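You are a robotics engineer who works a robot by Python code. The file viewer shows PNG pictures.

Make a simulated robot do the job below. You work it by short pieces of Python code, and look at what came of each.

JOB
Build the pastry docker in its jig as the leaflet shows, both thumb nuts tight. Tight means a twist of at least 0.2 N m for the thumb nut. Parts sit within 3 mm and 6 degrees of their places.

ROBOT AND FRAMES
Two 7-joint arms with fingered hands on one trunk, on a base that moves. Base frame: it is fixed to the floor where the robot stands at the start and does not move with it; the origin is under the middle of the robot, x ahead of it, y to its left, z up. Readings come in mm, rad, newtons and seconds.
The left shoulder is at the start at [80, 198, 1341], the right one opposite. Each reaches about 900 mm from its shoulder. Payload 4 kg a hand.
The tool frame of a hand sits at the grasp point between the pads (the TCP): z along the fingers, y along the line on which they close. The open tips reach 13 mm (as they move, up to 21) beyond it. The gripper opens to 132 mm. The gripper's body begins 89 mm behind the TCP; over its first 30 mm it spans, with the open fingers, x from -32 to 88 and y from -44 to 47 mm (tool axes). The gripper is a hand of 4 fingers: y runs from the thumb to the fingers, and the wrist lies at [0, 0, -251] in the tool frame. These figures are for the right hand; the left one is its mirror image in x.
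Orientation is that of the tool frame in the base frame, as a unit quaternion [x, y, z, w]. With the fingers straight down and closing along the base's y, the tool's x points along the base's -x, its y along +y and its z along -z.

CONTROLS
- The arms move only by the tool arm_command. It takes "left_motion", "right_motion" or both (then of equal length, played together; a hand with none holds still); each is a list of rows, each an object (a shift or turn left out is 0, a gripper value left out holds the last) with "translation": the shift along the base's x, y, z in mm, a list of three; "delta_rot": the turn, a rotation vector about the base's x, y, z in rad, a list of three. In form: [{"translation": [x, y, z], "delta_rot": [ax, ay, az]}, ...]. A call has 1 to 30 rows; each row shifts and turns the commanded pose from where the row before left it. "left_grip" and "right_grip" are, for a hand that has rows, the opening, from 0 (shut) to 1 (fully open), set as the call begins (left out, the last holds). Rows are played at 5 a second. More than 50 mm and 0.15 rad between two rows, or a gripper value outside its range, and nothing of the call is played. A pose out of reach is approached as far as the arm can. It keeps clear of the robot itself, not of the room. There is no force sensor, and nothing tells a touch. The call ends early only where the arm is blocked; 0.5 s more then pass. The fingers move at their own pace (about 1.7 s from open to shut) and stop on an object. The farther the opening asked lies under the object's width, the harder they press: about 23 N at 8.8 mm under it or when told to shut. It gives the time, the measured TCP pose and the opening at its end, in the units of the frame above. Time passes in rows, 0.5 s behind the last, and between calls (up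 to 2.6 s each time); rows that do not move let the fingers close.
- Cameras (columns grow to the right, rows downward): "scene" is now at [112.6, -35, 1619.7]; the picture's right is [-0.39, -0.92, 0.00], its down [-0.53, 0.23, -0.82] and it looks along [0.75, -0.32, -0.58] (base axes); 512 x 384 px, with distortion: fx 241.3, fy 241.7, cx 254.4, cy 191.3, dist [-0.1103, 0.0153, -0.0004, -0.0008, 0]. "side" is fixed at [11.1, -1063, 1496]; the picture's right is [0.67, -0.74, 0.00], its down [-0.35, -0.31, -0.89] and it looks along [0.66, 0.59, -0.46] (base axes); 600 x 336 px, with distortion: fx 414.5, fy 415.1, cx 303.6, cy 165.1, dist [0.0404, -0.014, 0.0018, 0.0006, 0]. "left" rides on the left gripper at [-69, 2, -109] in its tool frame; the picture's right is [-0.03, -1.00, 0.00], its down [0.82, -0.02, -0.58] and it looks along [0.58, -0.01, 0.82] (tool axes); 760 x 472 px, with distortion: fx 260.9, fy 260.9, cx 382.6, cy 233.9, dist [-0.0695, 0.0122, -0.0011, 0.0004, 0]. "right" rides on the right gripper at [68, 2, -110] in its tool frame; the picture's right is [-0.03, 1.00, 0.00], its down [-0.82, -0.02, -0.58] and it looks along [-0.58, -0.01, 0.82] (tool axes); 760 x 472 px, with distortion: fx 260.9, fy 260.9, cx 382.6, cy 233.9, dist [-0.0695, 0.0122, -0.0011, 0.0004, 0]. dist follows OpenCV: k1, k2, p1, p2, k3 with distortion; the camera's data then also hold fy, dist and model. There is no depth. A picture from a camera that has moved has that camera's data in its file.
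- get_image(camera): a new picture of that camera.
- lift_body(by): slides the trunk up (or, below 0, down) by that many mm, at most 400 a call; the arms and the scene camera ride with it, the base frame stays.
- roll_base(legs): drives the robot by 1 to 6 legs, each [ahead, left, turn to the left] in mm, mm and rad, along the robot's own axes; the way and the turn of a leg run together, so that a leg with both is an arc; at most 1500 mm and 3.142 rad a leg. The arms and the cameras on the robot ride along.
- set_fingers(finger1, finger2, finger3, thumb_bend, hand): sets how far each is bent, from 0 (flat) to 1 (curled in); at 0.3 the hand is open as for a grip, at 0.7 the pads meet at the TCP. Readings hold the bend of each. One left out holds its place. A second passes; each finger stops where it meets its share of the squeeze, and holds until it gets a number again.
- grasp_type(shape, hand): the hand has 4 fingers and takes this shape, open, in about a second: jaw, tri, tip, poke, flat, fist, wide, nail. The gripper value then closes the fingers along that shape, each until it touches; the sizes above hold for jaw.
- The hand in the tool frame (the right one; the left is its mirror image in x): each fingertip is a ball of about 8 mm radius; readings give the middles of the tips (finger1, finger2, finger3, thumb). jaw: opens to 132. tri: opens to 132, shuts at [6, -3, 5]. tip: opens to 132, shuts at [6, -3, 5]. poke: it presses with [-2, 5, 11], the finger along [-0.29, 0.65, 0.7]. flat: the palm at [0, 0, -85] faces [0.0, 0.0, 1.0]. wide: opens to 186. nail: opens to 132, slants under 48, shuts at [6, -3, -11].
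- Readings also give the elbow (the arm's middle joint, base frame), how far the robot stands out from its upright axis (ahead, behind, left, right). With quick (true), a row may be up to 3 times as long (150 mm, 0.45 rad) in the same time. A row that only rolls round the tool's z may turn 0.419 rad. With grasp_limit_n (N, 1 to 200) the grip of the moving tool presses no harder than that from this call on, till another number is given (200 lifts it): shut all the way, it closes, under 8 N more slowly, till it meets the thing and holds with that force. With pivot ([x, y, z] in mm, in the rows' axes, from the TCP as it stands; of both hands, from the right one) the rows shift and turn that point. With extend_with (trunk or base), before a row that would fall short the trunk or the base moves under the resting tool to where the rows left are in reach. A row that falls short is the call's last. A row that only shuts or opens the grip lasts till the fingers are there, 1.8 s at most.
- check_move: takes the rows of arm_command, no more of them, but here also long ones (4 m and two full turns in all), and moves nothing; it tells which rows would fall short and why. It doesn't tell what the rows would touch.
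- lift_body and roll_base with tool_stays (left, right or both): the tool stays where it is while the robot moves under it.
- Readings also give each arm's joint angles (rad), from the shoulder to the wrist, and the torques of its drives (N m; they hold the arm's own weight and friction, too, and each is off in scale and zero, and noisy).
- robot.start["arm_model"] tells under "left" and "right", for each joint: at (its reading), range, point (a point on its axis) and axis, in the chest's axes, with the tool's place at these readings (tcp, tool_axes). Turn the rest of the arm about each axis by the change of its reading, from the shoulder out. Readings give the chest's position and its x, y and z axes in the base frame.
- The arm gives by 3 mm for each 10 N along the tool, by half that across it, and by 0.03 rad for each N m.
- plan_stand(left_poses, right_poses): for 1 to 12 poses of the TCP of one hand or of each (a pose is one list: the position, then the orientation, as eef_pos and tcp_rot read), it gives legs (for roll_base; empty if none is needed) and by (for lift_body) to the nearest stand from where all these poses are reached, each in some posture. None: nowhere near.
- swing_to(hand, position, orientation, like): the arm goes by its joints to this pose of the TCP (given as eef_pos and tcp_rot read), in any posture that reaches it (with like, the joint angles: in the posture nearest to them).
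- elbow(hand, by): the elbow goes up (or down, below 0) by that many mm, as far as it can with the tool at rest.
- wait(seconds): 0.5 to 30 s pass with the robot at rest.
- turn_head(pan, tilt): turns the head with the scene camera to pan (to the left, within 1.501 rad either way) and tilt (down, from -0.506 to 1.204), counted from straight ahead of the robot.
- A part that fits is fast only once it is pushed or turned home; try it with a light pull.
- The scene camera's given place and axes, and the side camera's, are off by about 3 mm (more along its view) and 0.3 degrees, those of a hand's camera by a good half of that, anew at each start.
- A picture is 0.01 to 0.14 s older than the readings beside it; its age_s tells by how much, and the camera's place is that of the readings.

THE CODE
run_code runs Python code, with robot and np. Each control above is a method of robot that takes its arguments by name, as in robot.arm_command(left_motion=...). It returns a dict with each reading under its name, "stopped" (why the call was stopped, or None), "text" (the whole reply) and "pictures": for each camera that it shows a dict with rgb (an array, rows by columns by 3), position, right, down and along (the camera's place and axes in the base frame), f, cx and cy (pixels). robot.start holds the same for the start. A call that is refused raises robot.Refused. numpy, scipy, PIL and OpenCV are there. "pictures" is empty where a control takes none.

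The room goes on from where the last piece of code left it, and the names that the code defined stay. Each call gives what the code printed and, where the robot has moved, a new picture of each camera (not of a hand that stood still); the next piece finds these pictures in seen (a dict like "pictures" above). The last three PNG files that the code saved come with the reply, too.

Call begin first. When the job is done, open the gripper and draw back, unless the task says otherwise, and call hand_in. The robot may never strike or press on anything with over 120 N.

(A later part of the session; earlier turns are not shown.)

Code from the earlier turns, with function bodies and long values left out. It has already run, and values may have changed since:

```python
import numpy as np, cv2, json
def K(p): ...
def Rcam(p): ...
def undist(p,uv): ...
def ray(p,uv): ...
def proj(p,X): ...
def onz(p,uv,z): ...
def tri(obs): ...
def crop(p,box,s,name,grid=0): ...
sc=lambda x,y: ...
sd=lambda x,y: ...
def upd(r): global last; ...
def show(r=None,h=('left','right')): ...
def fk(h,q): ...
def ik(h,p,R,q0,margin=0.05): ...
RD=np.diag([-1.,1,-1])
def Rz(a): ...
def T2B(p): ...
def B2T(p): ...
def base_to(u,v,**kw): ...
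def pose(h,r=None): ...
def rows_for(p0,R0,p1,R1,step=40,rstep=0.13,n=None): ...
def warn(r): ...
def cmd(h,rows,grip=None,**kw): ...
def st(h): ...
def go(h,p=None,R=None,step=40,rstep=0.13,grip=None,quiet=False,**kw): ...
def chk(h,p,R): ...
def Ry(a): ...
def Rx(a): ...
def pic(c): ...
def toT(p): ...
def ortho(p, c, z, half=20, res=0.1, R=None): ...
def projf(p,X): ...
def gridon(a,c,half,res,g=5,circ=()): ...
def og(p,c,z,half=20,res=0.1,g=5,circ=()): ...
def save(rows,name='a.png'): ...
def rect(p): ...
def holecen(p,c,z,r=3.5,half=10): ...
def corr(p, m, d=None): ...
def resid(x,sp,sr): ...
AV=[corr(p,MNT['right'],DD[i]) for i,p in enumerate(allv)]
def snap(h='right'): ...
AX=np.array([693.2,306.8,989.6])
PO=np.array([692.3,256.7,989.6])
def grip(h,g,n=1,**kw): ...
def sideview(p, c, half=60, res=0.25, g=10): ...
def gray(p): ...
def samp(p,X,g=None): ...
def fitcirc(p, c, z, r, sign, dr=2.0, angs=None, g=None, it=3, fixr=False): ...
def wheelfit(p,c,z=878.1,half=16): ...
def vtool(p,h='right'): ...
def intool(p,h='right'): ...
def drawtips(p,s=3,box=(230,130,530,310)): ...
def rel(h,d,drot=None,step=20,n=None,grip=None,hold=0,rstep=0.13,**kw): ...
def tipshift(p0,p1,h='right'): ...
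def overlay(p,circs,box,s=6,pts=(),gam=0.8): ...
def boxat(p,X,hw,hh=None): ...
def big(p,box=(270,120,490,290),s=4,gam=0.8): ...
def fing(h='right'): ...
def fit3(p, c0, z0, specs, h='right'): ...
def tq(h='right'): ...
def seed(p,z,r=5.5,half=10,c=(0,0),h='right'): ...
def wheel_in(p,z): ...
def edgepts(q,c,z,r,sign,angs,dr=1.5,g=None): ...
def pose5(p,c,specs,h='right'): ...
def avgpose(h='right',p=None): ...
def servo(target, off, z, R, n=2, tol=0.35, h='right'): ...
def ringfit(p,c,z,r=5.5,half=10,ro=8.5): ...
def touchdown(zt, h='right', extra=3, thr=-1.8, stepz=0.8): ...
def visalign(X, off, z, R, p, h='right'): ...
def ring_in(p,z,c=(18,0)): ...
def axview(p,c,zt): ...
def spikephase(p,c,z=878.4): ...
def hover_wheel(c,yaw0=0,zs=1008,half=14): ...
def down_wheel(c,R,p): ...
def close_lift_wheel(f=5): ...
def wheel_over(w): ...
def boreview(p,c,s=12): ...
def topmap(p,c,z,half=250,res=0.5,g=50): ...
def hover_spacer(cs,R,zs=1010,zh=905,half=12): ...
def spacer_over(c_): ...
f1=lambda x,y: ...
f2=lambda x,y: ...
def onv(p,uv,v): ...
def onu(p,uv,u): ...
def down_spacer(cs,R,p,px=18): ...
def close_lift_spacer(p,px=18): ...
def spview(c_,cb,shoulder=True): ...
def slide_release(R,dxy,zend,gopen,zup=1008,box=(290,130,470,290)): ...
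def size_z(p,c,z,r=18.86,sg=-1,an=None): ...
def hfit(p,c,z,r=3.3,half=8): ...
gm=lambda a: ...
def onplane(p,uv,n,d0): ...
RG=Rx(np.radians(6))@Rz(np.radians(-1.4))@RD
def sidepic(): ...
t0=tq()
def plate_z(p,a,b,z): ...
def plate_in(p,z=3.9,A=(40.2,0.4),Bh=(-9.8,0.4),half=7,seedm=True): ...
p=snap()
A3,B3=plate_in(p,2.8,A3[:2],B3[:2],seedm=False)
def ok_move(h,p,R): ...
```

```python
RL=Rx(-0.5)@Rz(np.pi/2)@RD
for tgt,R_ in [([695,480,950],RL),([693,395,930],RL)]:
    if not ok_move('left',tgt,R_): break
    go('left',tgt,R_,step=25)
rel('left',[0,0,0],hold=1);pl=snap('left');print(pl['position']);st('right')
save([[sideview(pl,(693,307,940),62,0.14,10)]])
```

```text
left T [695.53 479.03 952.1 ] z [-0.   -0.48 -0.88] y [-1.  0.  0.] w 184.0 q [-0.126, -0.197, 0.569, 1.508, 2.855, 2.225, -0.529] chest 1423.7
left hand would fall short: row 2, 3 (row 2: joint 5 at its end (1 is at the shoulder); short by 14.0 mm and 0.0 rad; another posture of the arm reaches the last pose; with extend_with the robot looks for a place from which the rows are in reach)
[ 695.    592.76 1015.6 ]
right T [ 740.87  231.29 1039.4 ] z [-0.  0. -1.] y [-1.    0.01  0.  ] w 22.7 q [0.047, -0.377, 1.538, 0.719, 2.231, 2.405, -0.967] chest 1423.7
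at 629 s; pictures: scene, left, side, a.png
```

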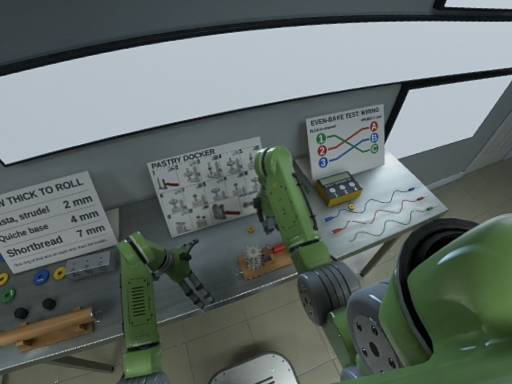

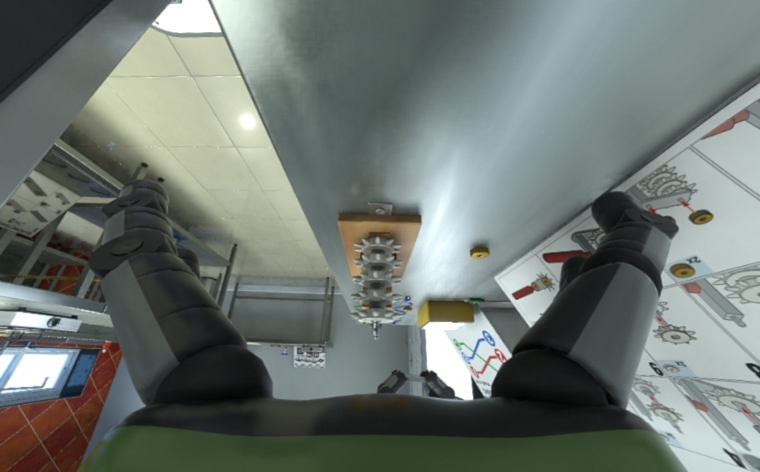

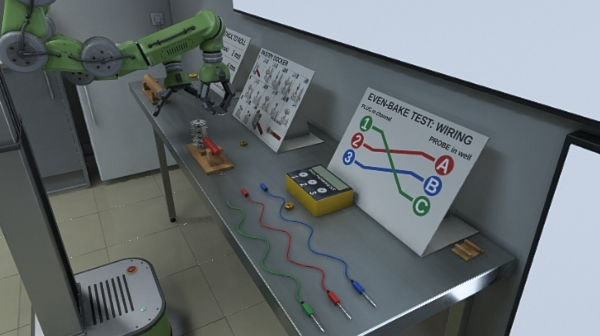

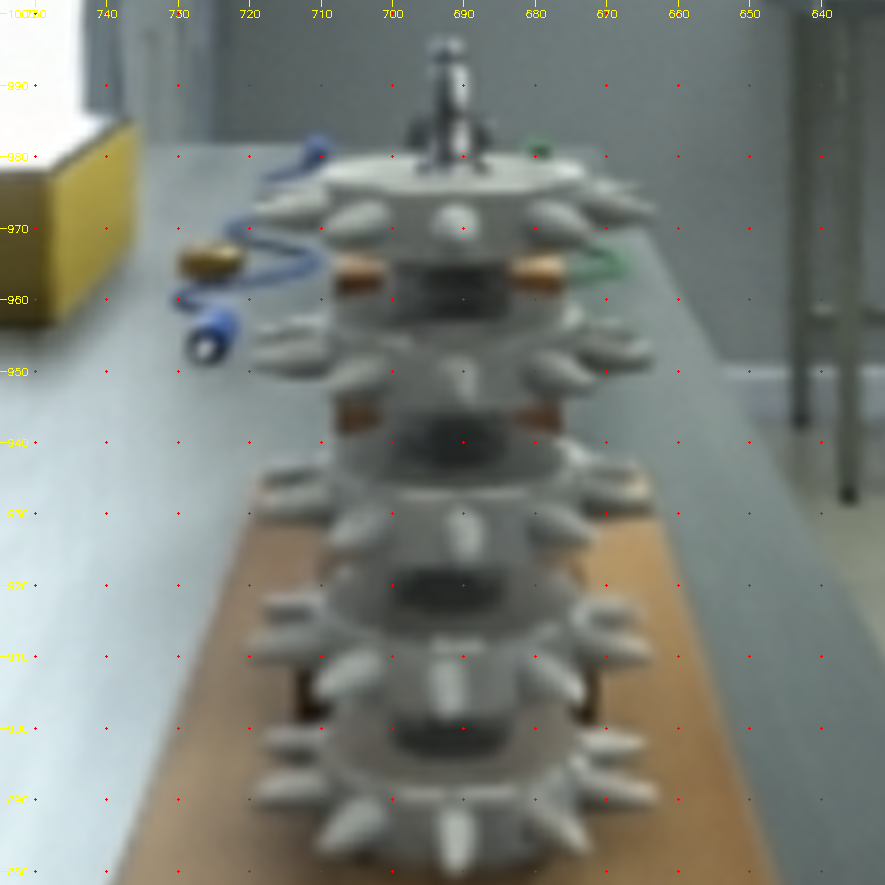

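```python
RL=Rx(-0.36)@Rz(np.pi/2)@RD
for tgt,R_ in [([693,425,940],RL)]:
    if not ok_move('left',tgt,R_): break
    go('left',tgt,R_,step=25)
A3=np.array([40.6,2.8,2.85]);B3=np.array([-9.35,0.82,2.85])
# tool yaw so that the plate's axis (B-A) lies along axle-post
def plateR(A3,B3):
    d=(B3-A3)[:2];want=(AX-PO)[:2];R0=Rz(np.pi/2)@RD;dw=(R0@np.r_[d,0])[:2]
    return Rz(np.arctan2(want[1],want[0])-np.arctan2(dw[1],dw[0]))@R0
RP=plateR(A3,B3);t=AX-RP@B3
go('right',[t[0],t[1],1012],RP,step=12);rel('right',[0,0,0],hold=1)
p=snap();pl=snap('left');print(pl['position'])
q=intool(p)
save([[overlay(q,[(*A3,3.3),(*B3,3.3)],(310,70,450,270),4,gam=0.7),cv2.resize(sideview(pl,(692,307,995),40,0.1,5),(800,800))]])
```

```text
left T [693.44 422.98 938.7 ] z [ 0.   -0.36 -0.93] y [-1. -0. -0.] w 184.0 q [-0.354, -0.131, 0.545, 1.463, 2.74, 2.147, -0.3] chest 1423.7
right T [ 691.81  298.37 1012.4 ] z [ 0.  0. -1.] y [-1.   -0.02  0.  ] w 22.7 q [-0.134, -0.59, 1.499, 0.956, 2.248, 2.377, -0.792] chest 1424.6
[ 691.17  527.74 1017.8 ]
at 634 s; pictures: scene, right, left, side, a.png
```

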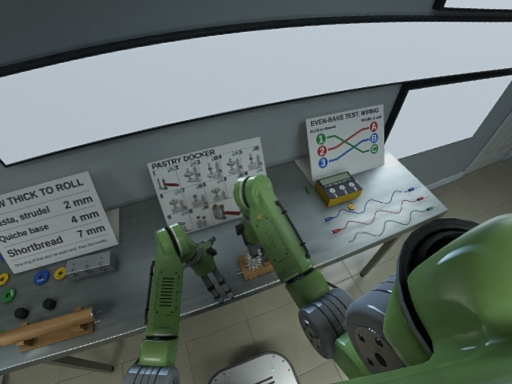

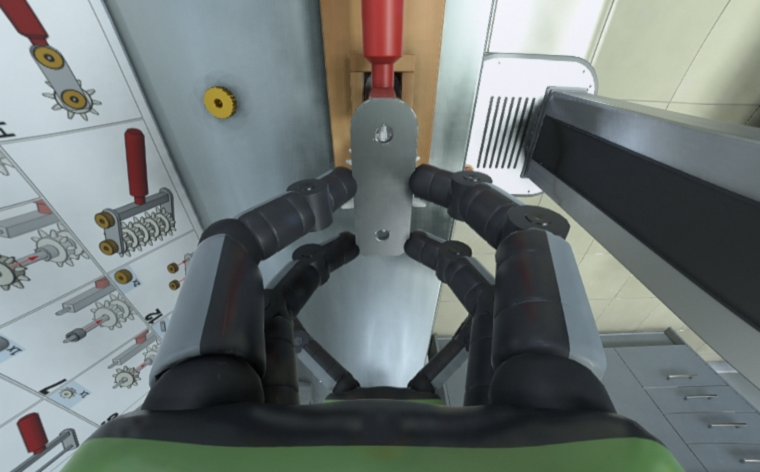

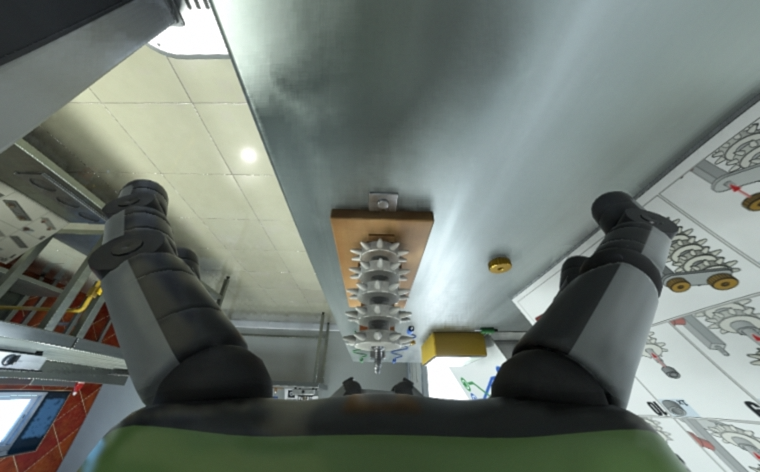

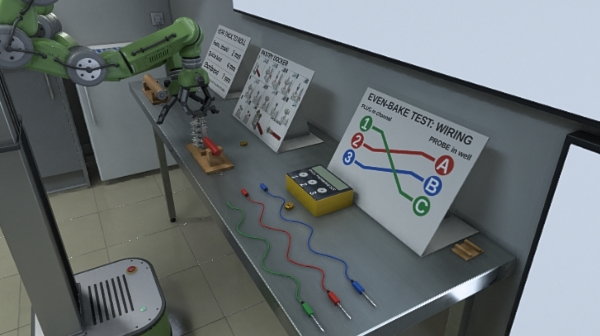

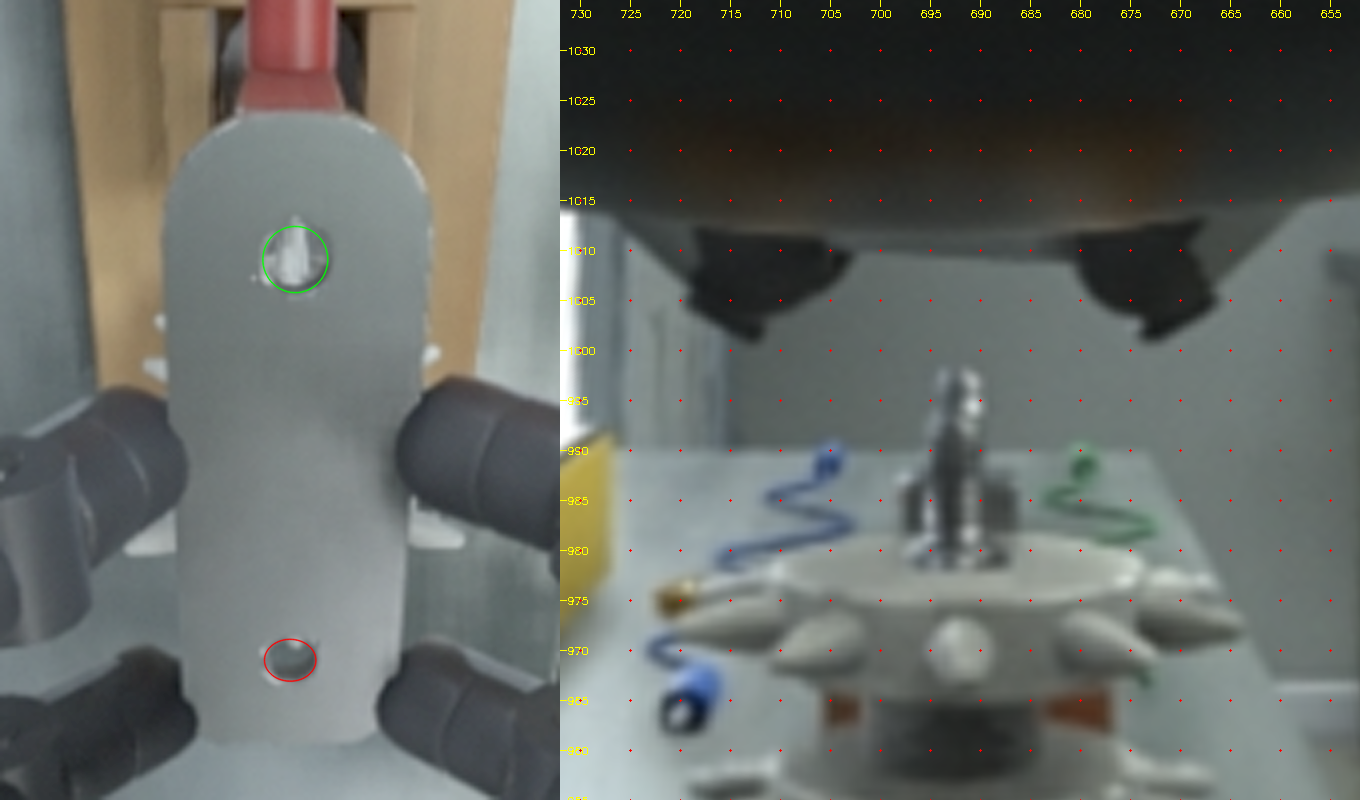

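```python
RP2=Ry(np.radians(2.5))@RP
t=AX-RP2@B3
go('right',[t[0]+24,t[1],1008],RP2,step=6);rel('right',[0,0,0],hold=1)
p=snap();pl=snap('left');pref=p
tp,tR=vtool(p);Aw=tp+tR@A3;Bw=tp+tR@B3;print(Aw,Bw)
save([[og(p,PO,PO[2],9,0.04,g=2,circ=[(*PO[:2],2.1)]),og(p,AX,AX[2],9,0.04,g=2,circ=[(*AX[:2],2.1)]),og(p,Aw,Aw[2],9,0.04,g=2,circ=[(*Aw[:2],3.3)]),og(p,Bw,Bw[2],9,0.04,g=2,circ=[(*Bw[:2],3.3)])]])
save([[cv2.resize(sideview(pl,(704,307,995),40,0.1,5),(700,700))]],'b.png')
```

```text
right T [ 721.03  297.7  1007.1 ] z [-0.04  0.   -1.  ] y [-1.   -0.02  0.04] w 22.7 q [-0.119, -0.407, 1.436, 0.805, 2.246, 2.391, -0.813] chest 1424.0
[ 718.29  257.18 1004.93] [ 719.19  307.16 1005.06]
at 636 s; pictures: scene, right, side, a.png, b.png
```

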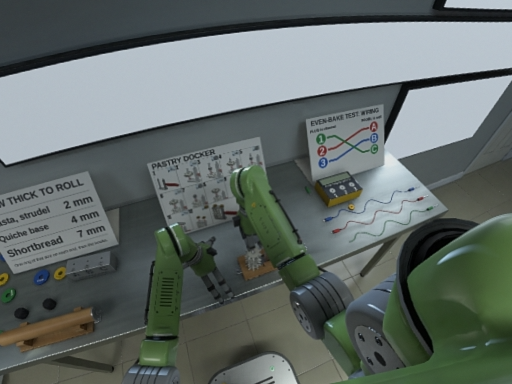

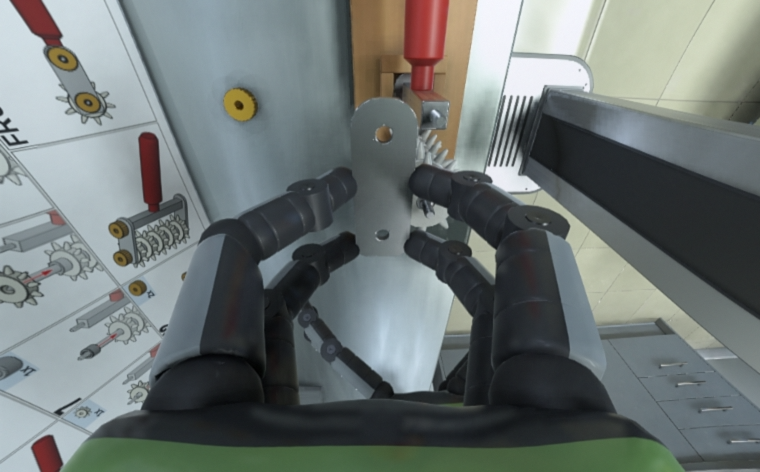

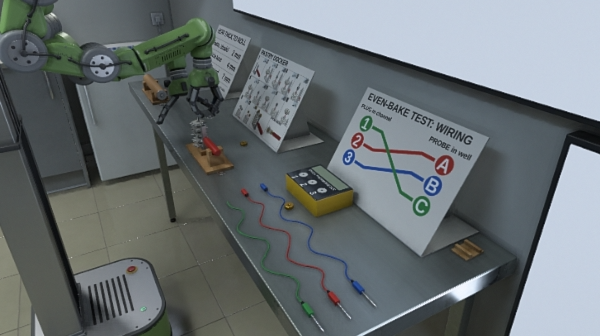

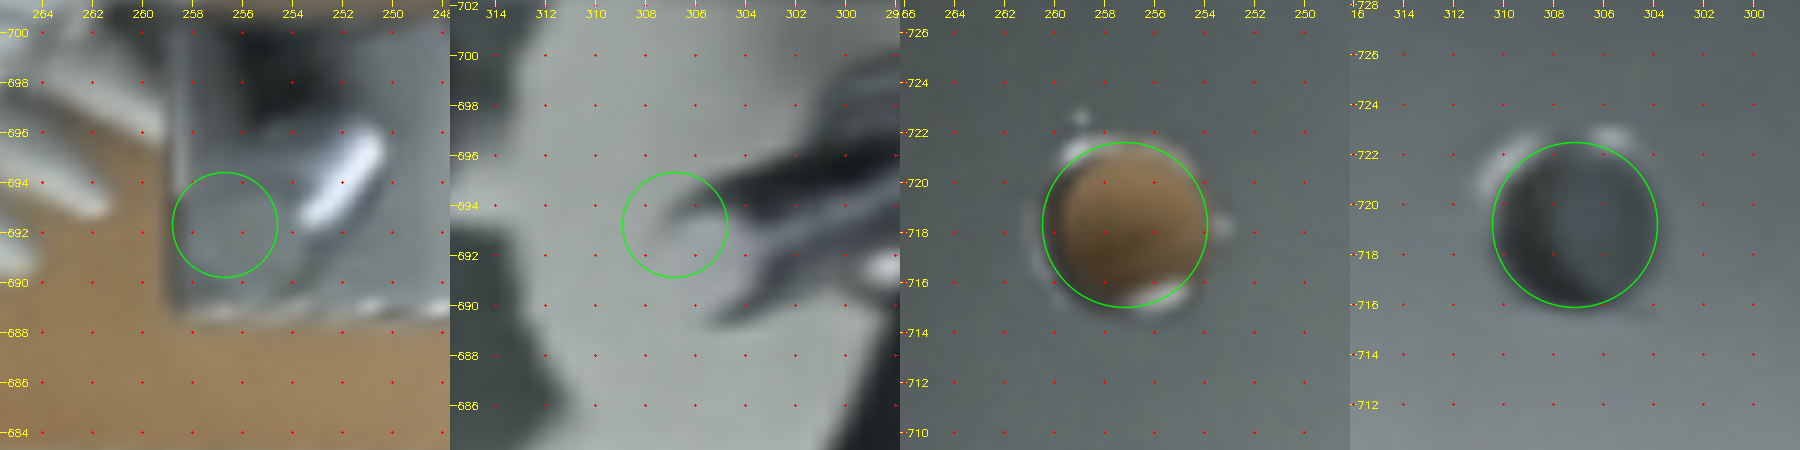

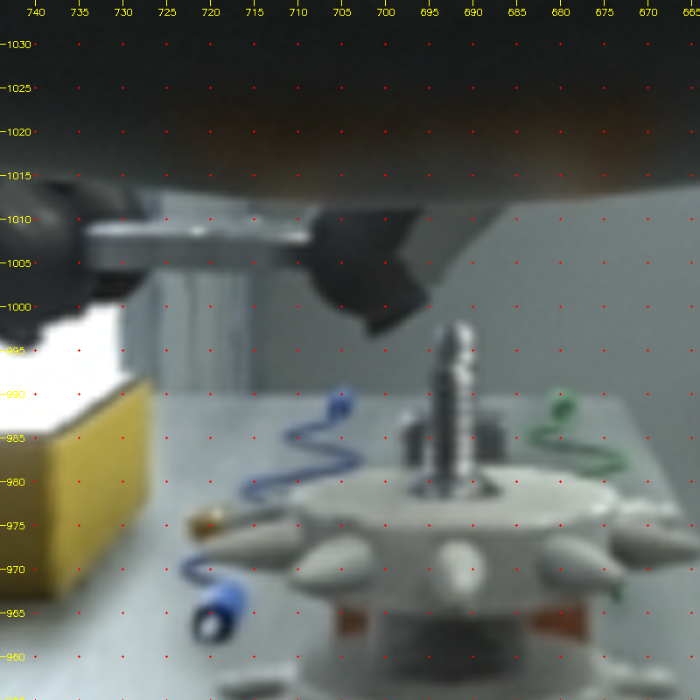

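```python
rel('right',[-27.3,-1.4,0],step=6,hold=1)
rel('right',[0,0,-9.5],step=3,hold=2)
def plateview():
    p=snap();pl=snap('left');tp,tR=vtool(p);Aw=tp+tR@A3;Bw=tp+tR@B3;print('holes',Aw,Bw,'tcp',p['tp'],tq())
    q=intool(p);dz=Aw[2]-AX[2];dn=tR.T@np.array([0,0,-dz])
    ims=[overlay(q,[(*H,3.3),(*(H+dn),2.1)],boxat(q,H,14,14),22,gam=0.75) for H in (A3,B3)]
    ims.append(cv2.resize(sideview(pl,(692,307,990),24,0.06,5),(616,616)))
    save([ims]);return p
p=plateview()
```

```text
holes [689.93 255.55 995.62] [690.79 305.53 995.75] tcp [692.08 296.56 998.7 ] [ 0.34  6.34 13.44  5.61 -0.11  0.    0.1 ]
at 638 s; pictures: scene, right, side, a.png
```

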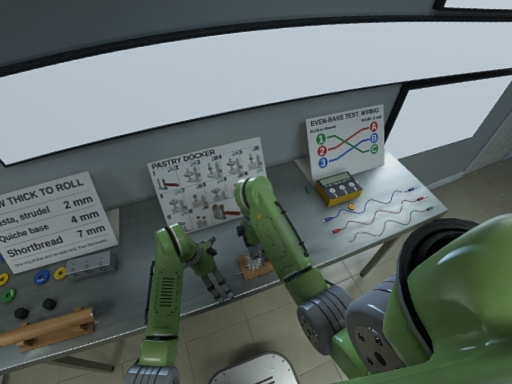

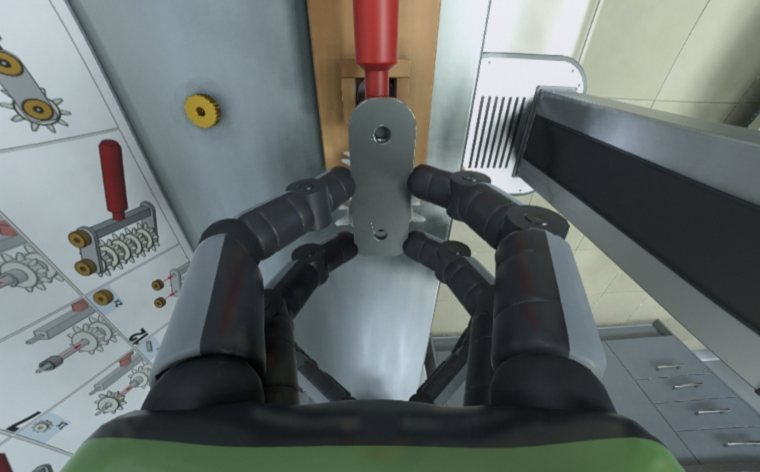

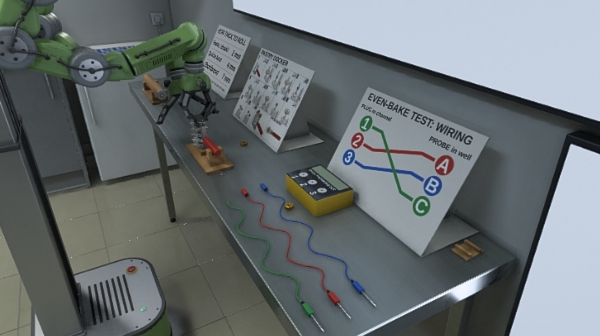

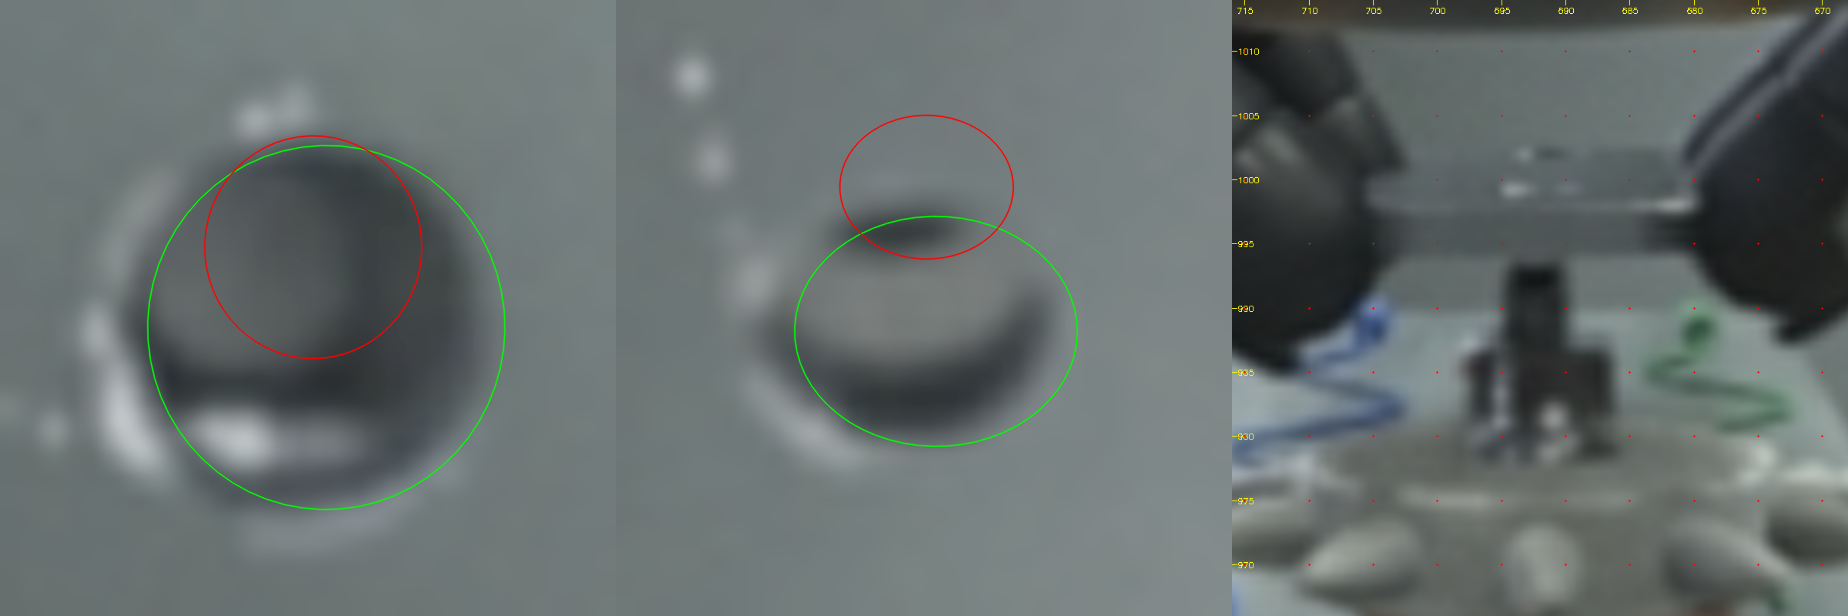

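```python
def redline(p,z=934,vs=(205,220)):
    out=[]
    rgb=p['rgb'].astype(np.float32);g=rgb[...,0]-rgb[...,1]*1.3
    for v in vs:
        us=np.arange(672,712,0.05);X=np.stack([us,0*us+v,0*us+z],-1);s=samp(p,X,g);gr=np.gradient(cv2.GaussianBlur(s[None],(0,0),8)[0])
        out.append(((us[gr.argmax()]+us[gr.argmin()])/2,us[gr.argmin()]-us[gr.argmax()]))
    return np.array(out)
print(redline(pref),redline(p),sep='\n')
for i in (0,3,4): print(redline(AV[i]).ravel())
q=intool(p)
for H in (A3,B3): print(fitcirc(q,H,H[2],3.3,1,1.0))
tp,tR=vtool(p)
a=og(p,(691,256),989.6,6,0.02,g=1,circ=[(691,255.7,2.1)]);a=np.clip((a.astype(float)-50)*2.5,0,255).astype(np.uint8)
b=og(p,(691.5,305.5),989.6,6,0.02,g=1,circ=[(691.7,305.6,2.1)]);b=np.clip((b.astype(float)-50)*2.5,0,255).astype(np.uint8)
save([[a,b]])
```

```text
[[691.6  23.5]
 [691.7  23.3]]
[[691.22  22.95]
 [691.4   22.9 ]]
[690.72  23.55 690.97  23.55]
[691.57  22.35 691.92  23.05]
[691.3   22.8  691.47  22.95]
(array([40.67,  2.37]), np.float64(3.304304548102352), 0.04496035886843577)
(array([-9.11,  0.15]), np.float64(3.2838537755553348), 0.04817817199758444)
at 638 s; pictures: a.png
```

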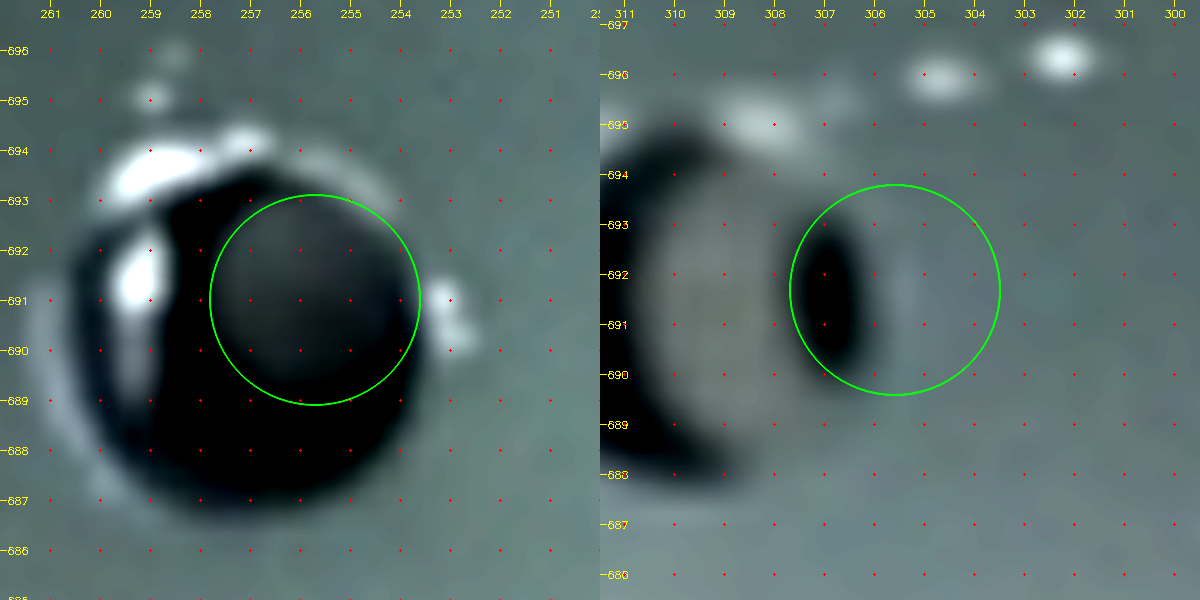

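```python
A3=np.array([40.67,2.37,2.85]);B3=np.array([-9.2,0.2,2.85])
rel('right',[0.42,0.3,0],drot=[0,0,0.012],hold=2);p=plateview();t0=tq()
import shutil;shutil.copy('a.png','b.png')
for k in range(5):
    rel('right',[0,0,-1.2],hold=1);d=tq()-t0;print(k,pose('right')[0],d)
    if d[1:4].sum()<-2.5: break
p=plateview()
```

```text
holes [691.92 256.35 996.13] [692.3  306.27 996.1 ] tcp [693.   297.28 998.1 ] [ 0.12  6.93 13.26  4.98 -0.17 -0.03  0.08]
0 [692.49 296.9  996.4 ] [ 0.68 -0.46 -0.04  0.45  0.08 -0.11 -0.02]
1 [692.71 296.24 996.3 ] [ 0.01  0.11  0.05  0.17  0.32  0.17 -0.01]
2 [692.14 296.69 995.1 ] [ 0.42  0.47 -0.17  0.26  0.25 -0.07  0.  ]
3 [692.33 296.11 994.  ] [ 0.18  0.02 -0.06  0.1   0.17 -0.03 -0.02]
4 [692.09 297.19 992.8 ] [ 0.57  0.61 -0.17  0.5   0.09 -0.03  0.01]
holes [691.07 256.11 991.13] [691.46 306.02 991.08] tcp [692.09 297.19 992.8 ] [ 0.69  7.54 13.09  5.48 -0.08 -0.06  0.09]
at 642 s; pictures: scene, right, side, b.png, a.png
```

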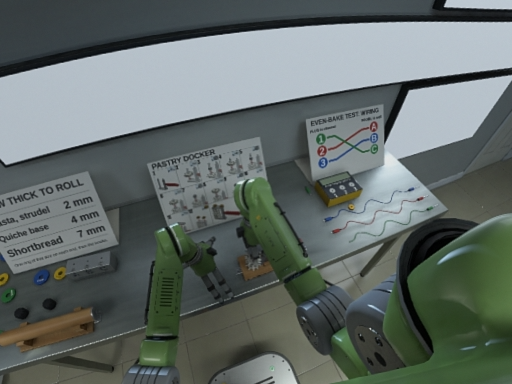

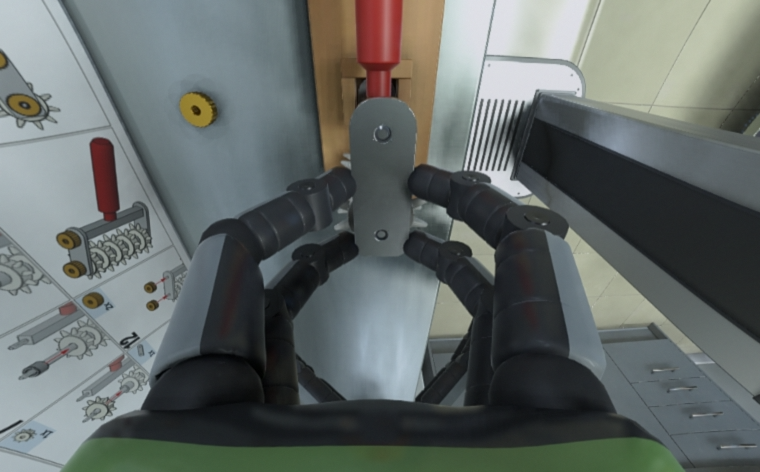

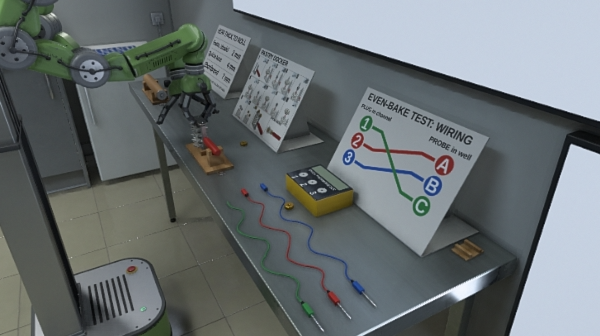

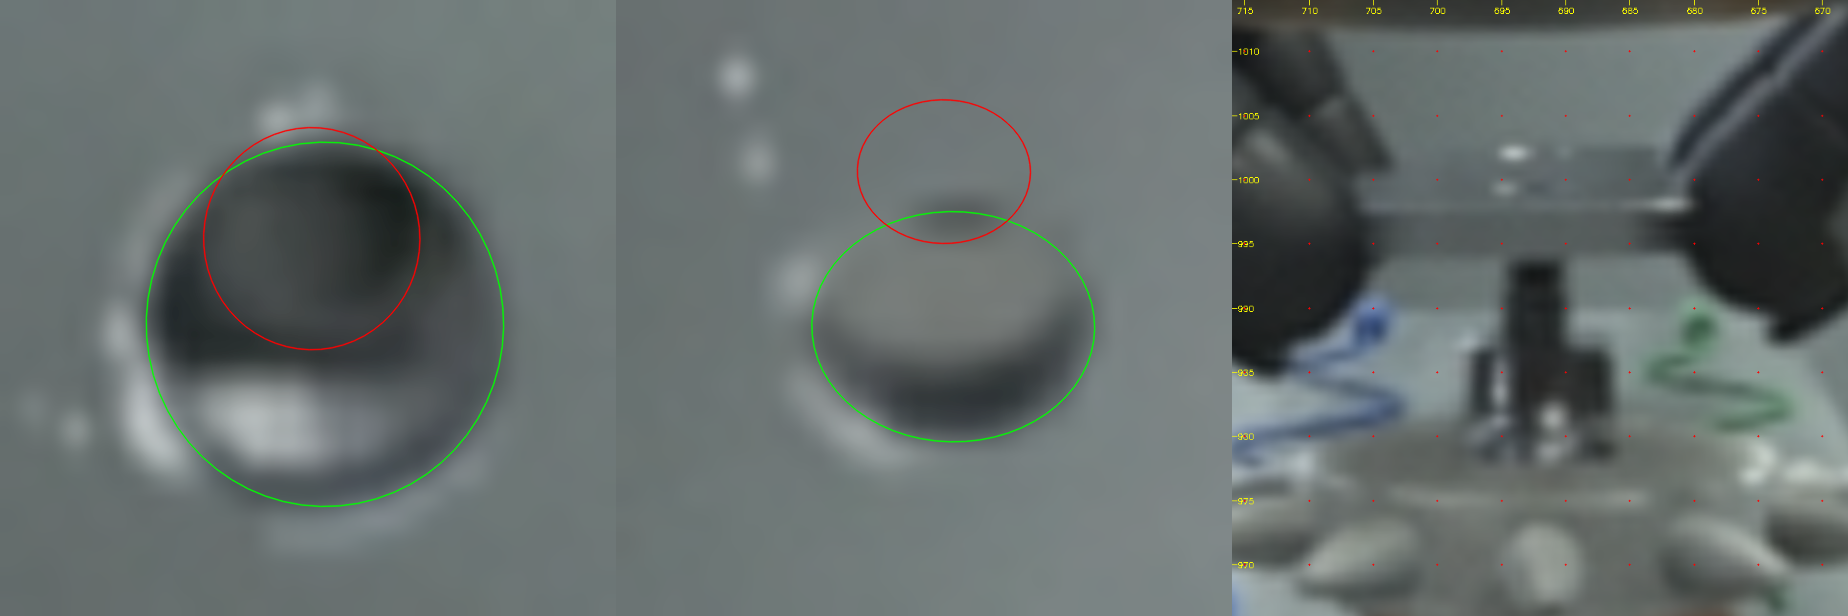

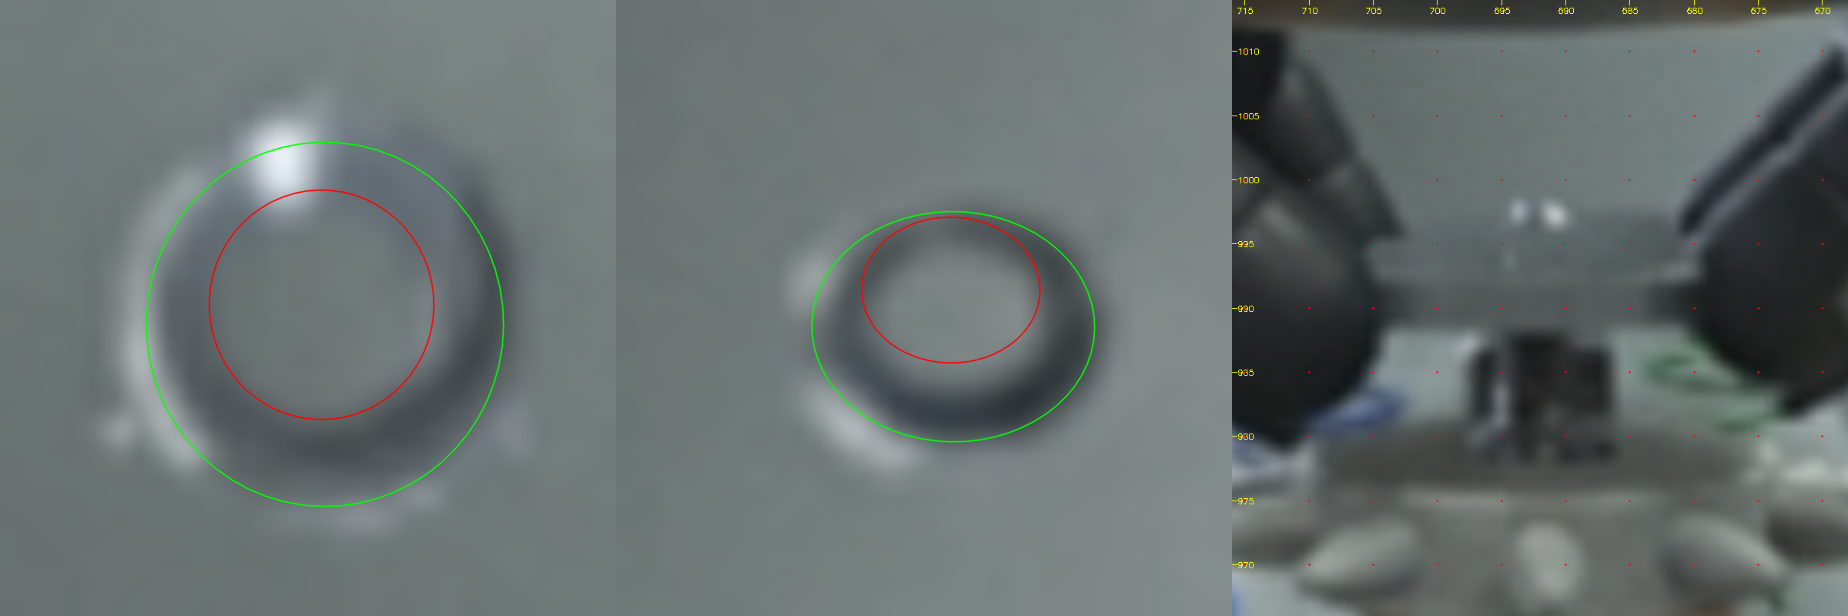

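```python
t0=(t0+tq())/2
for k in range(5):
    rel('right',[0,0,-1.2],hold=1);d=tq()-t0;print(k,pose('right')[0],d)
    if d[1:4].sum()<-2.0: break
p=plateview()
```

```text
0 [692.43 296.78 991.8 ] [-0.07  0.02 -0.36  0.52  0.04 -0.04  0.01]
1 [693.22 296.61 990.4 ] [-0.18 -0.46  0.07  0.58  0.07 -0.04  0.04]
2 [692.77 296.05 988.4 ] [ 0.08  0.15  0.18 -0.11  0.08 -0.04  0.02]
3 [692.49 296.27 988.  ] [-0.27 -1.72 -0.69 -0.41  0.32  0.27  0.04]
holes [690.77 257.11 985.27] [691.19 307.02 985.3 ] tcp [692.49 296.27 988.  ] [ 0.13  5.51 12.49  4.82  0.19  0.22  0.12]
at 644 s; pictures: scene, right, side, a.png
```

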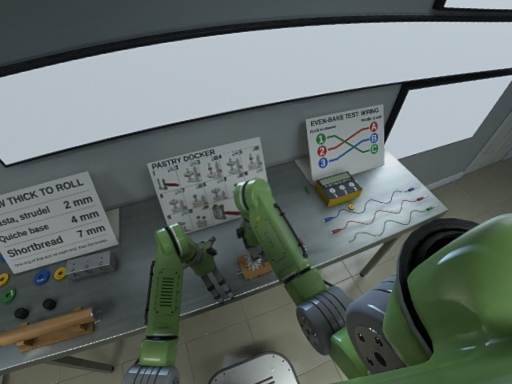

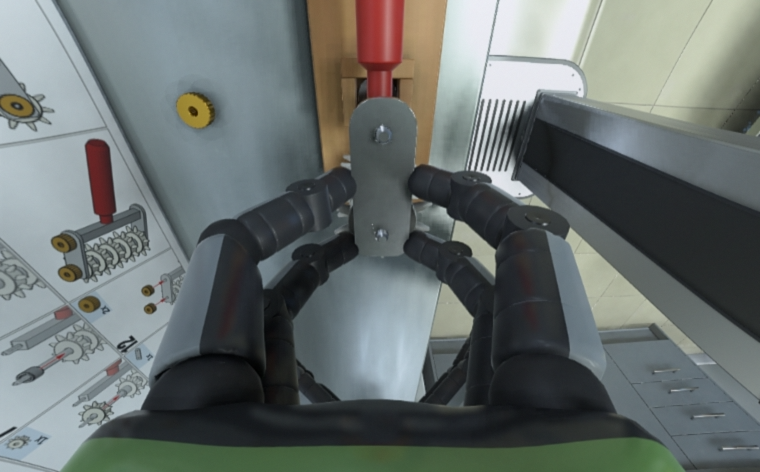

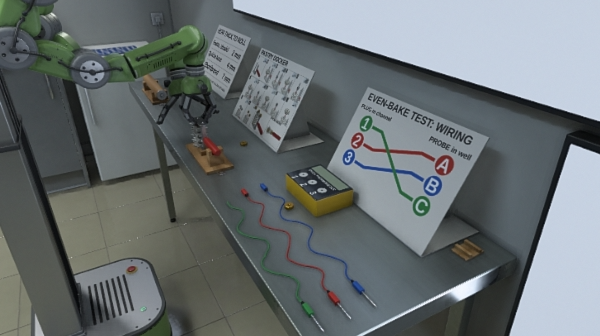

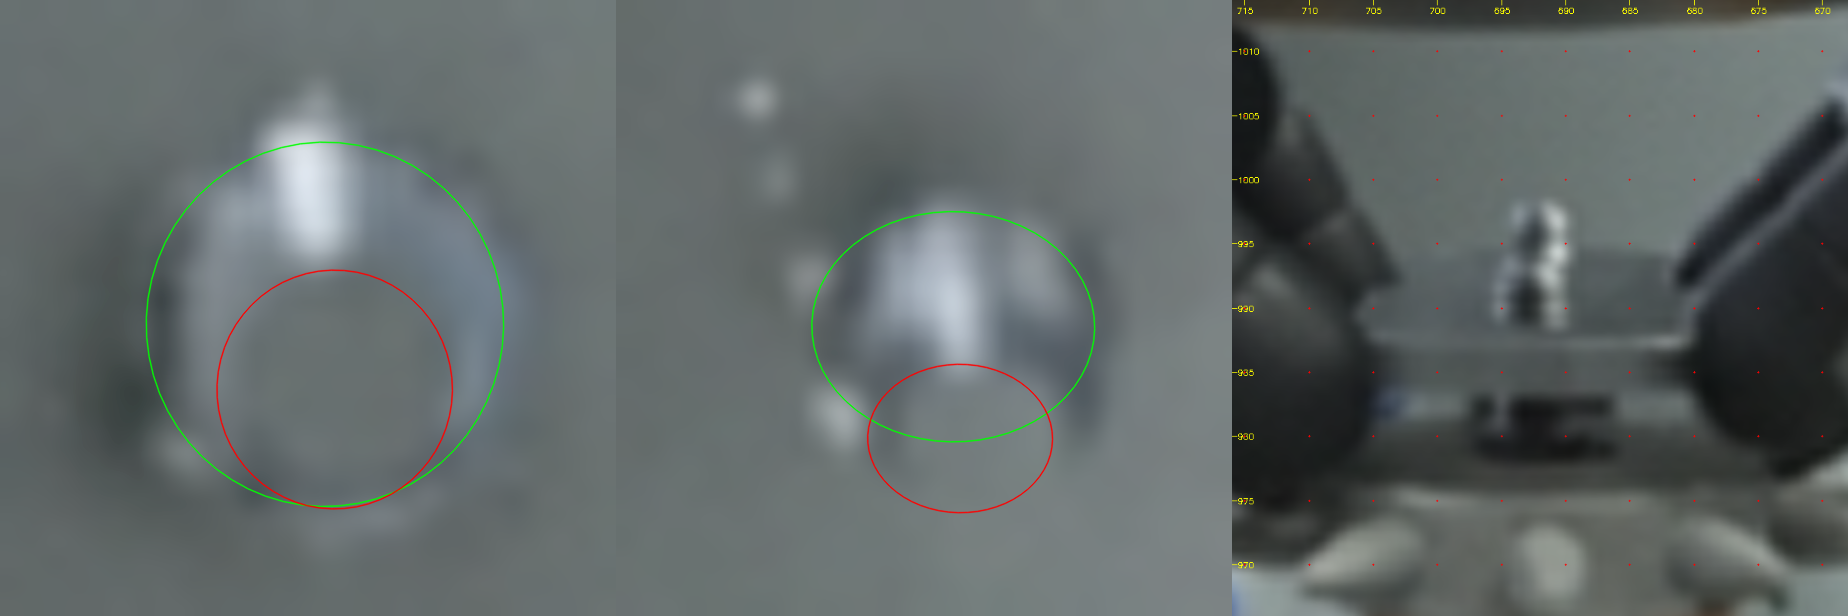

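```python
rel('right',[0,0,1.0]);grip('right',0.33,n=4);pa=snap();pla=snap('left')
rel('right',[0,0,28],step=6,hold=1);p=snap();pl=snap('left')
save([[big(p,(300,70,460,250),4),cv2.resize(sideview(pl,(692,307,985),30,0.08,5),(720,720))]])
```

```text
at 648 s; pictures: scene, right, side, a.png
```

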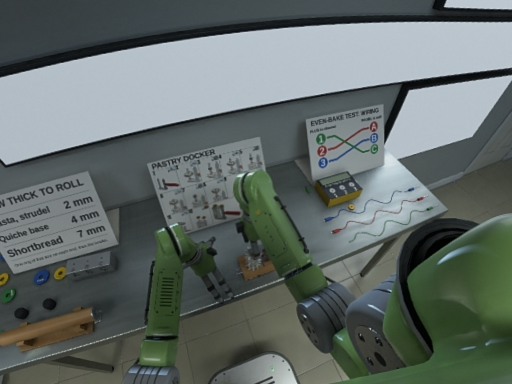

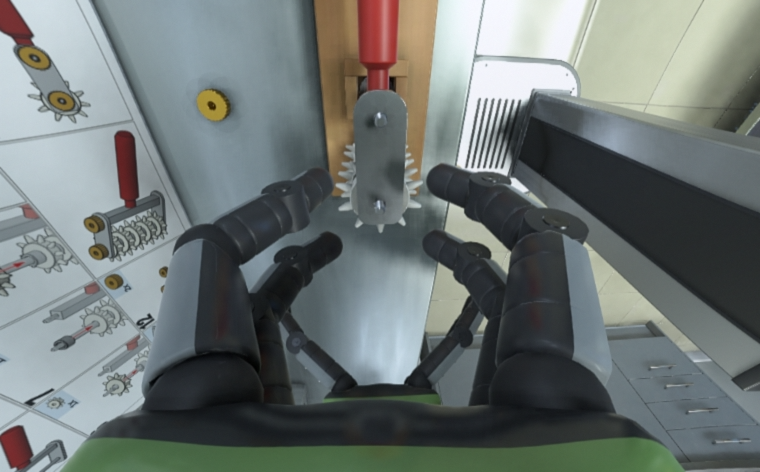

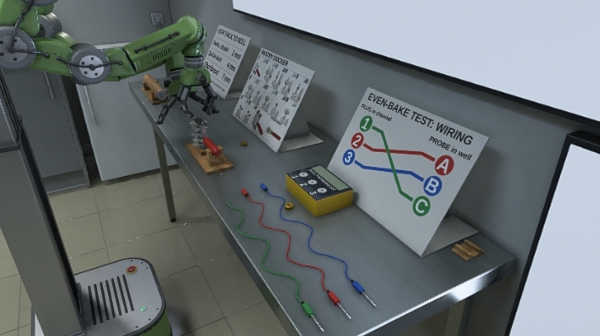

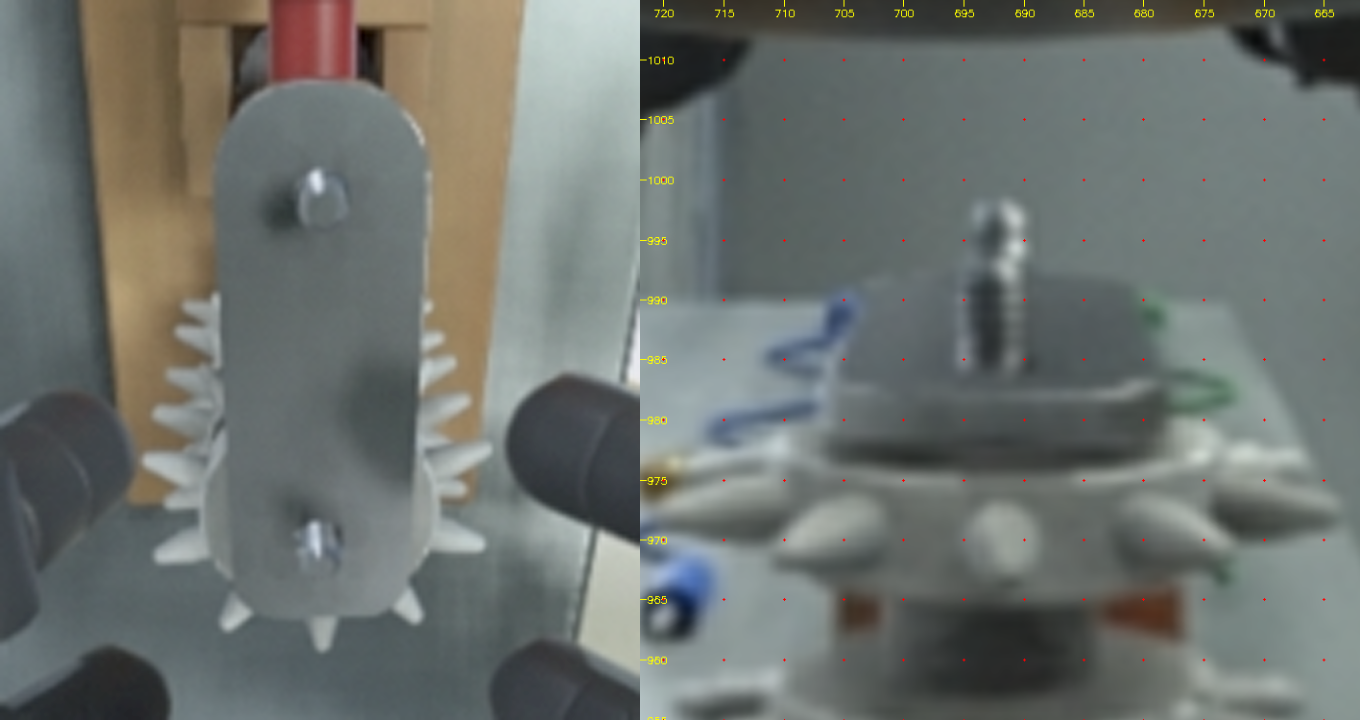

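```python
go('right',[780,270,1020],Rz(0.6)@RD,step=20,quiet=True)
upd(robot.grasp_type(shape='nail',hand='right'))
go('right',[832,263,1000],RD,grip=0.2,quiet=True)
go('right',[832,263,900],RD,step=20);rel('right',[0,0,0],hold=1)
def yel(p):
    a=p['rgb'].astype(np.float32);return (a[...,0]+a[...,1])/2-a[...,2]
def nutfit(p,c,z,half=10,angs=None):
    P,s=holecen(p,c,z,3.4,half);c1,r1,e1=fitcirc(p,P,z,3.4,1,1.0)
    cp=p['position'];a0=np.degrees(np.arctan2(c1[1]-cp[1],c1[0]-cp[0]))
    c2,r2,e2=fitcirc(p,c1,z,12.5,-1,1.5,a0+np.arange(-85,86,3) if angs is None else angs,g=yel(p))
    print('nut hole',c1,round(r1,2),round(e1,2),'rim',c2,round(r2,2),round(e2,2),'score',round(float(s),2));return c1
ZN=879.8
p=snap();cn=nutfit(p,(832,263),ZN)
visalign(cn,(0,0,0),882,RD,p);p=snap();cn=nutfit(p,cn,ZN,7)
visalign(cn,(0,0,0),873,RD,p);p=snap();cn=nutfit(p,cn,ZN,7);fing()
visalign(cn,(0,0,0),872,RD,p);touchdown(868);rel('right',[0,0,0.5]);p=snap()
nutfit(intool(p),(0,0),-11.8,7)
save([[overlay(intool(p),[(0,0,-11.8,12.5),(0,0,-11.8,3.3),(0,0,-2.6,12.5)],(300,165,460,295),7)]])
```

```text
right T [831.18 262.41 899.2 ] z [ 0. -0. -1.] y [-0.  1. -0.] w 25.4 q [-0.03, 0.291, 0.482, 0.859, 2.485, 1.988, 0.935] chest 1425.5
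nut hole [833.42 262.44] 3.57 0.09 rim [833.32 262.38] 12.41 0.05 score 0.97
nut hole [832.38 263.32] 3.43 0.13 rim [832.44 263.3 ] 12.38 0.05 score 0.97
nut hole [832.28 263.18] 3.37 0.1 rim [832.54 263.11] 12.27 0.05 score 0.96
w 25.4 tips [ 17.8  21.2 -10.9 -17.7  20.9 -11.4 -18.3 -20.6 -11.1  18.  -20.9 -10.6] bend [0.68, 0.68, 0.68, 0.52]
touch after 4 steps, torque -3.02 z 867.6
nut hole [-2.18  0.32] 3.4 0.17 rim [-2.35  0.16] 12.51 0.05 score 0.87
at 660 s; pictures: scene, right, side, a.png
```

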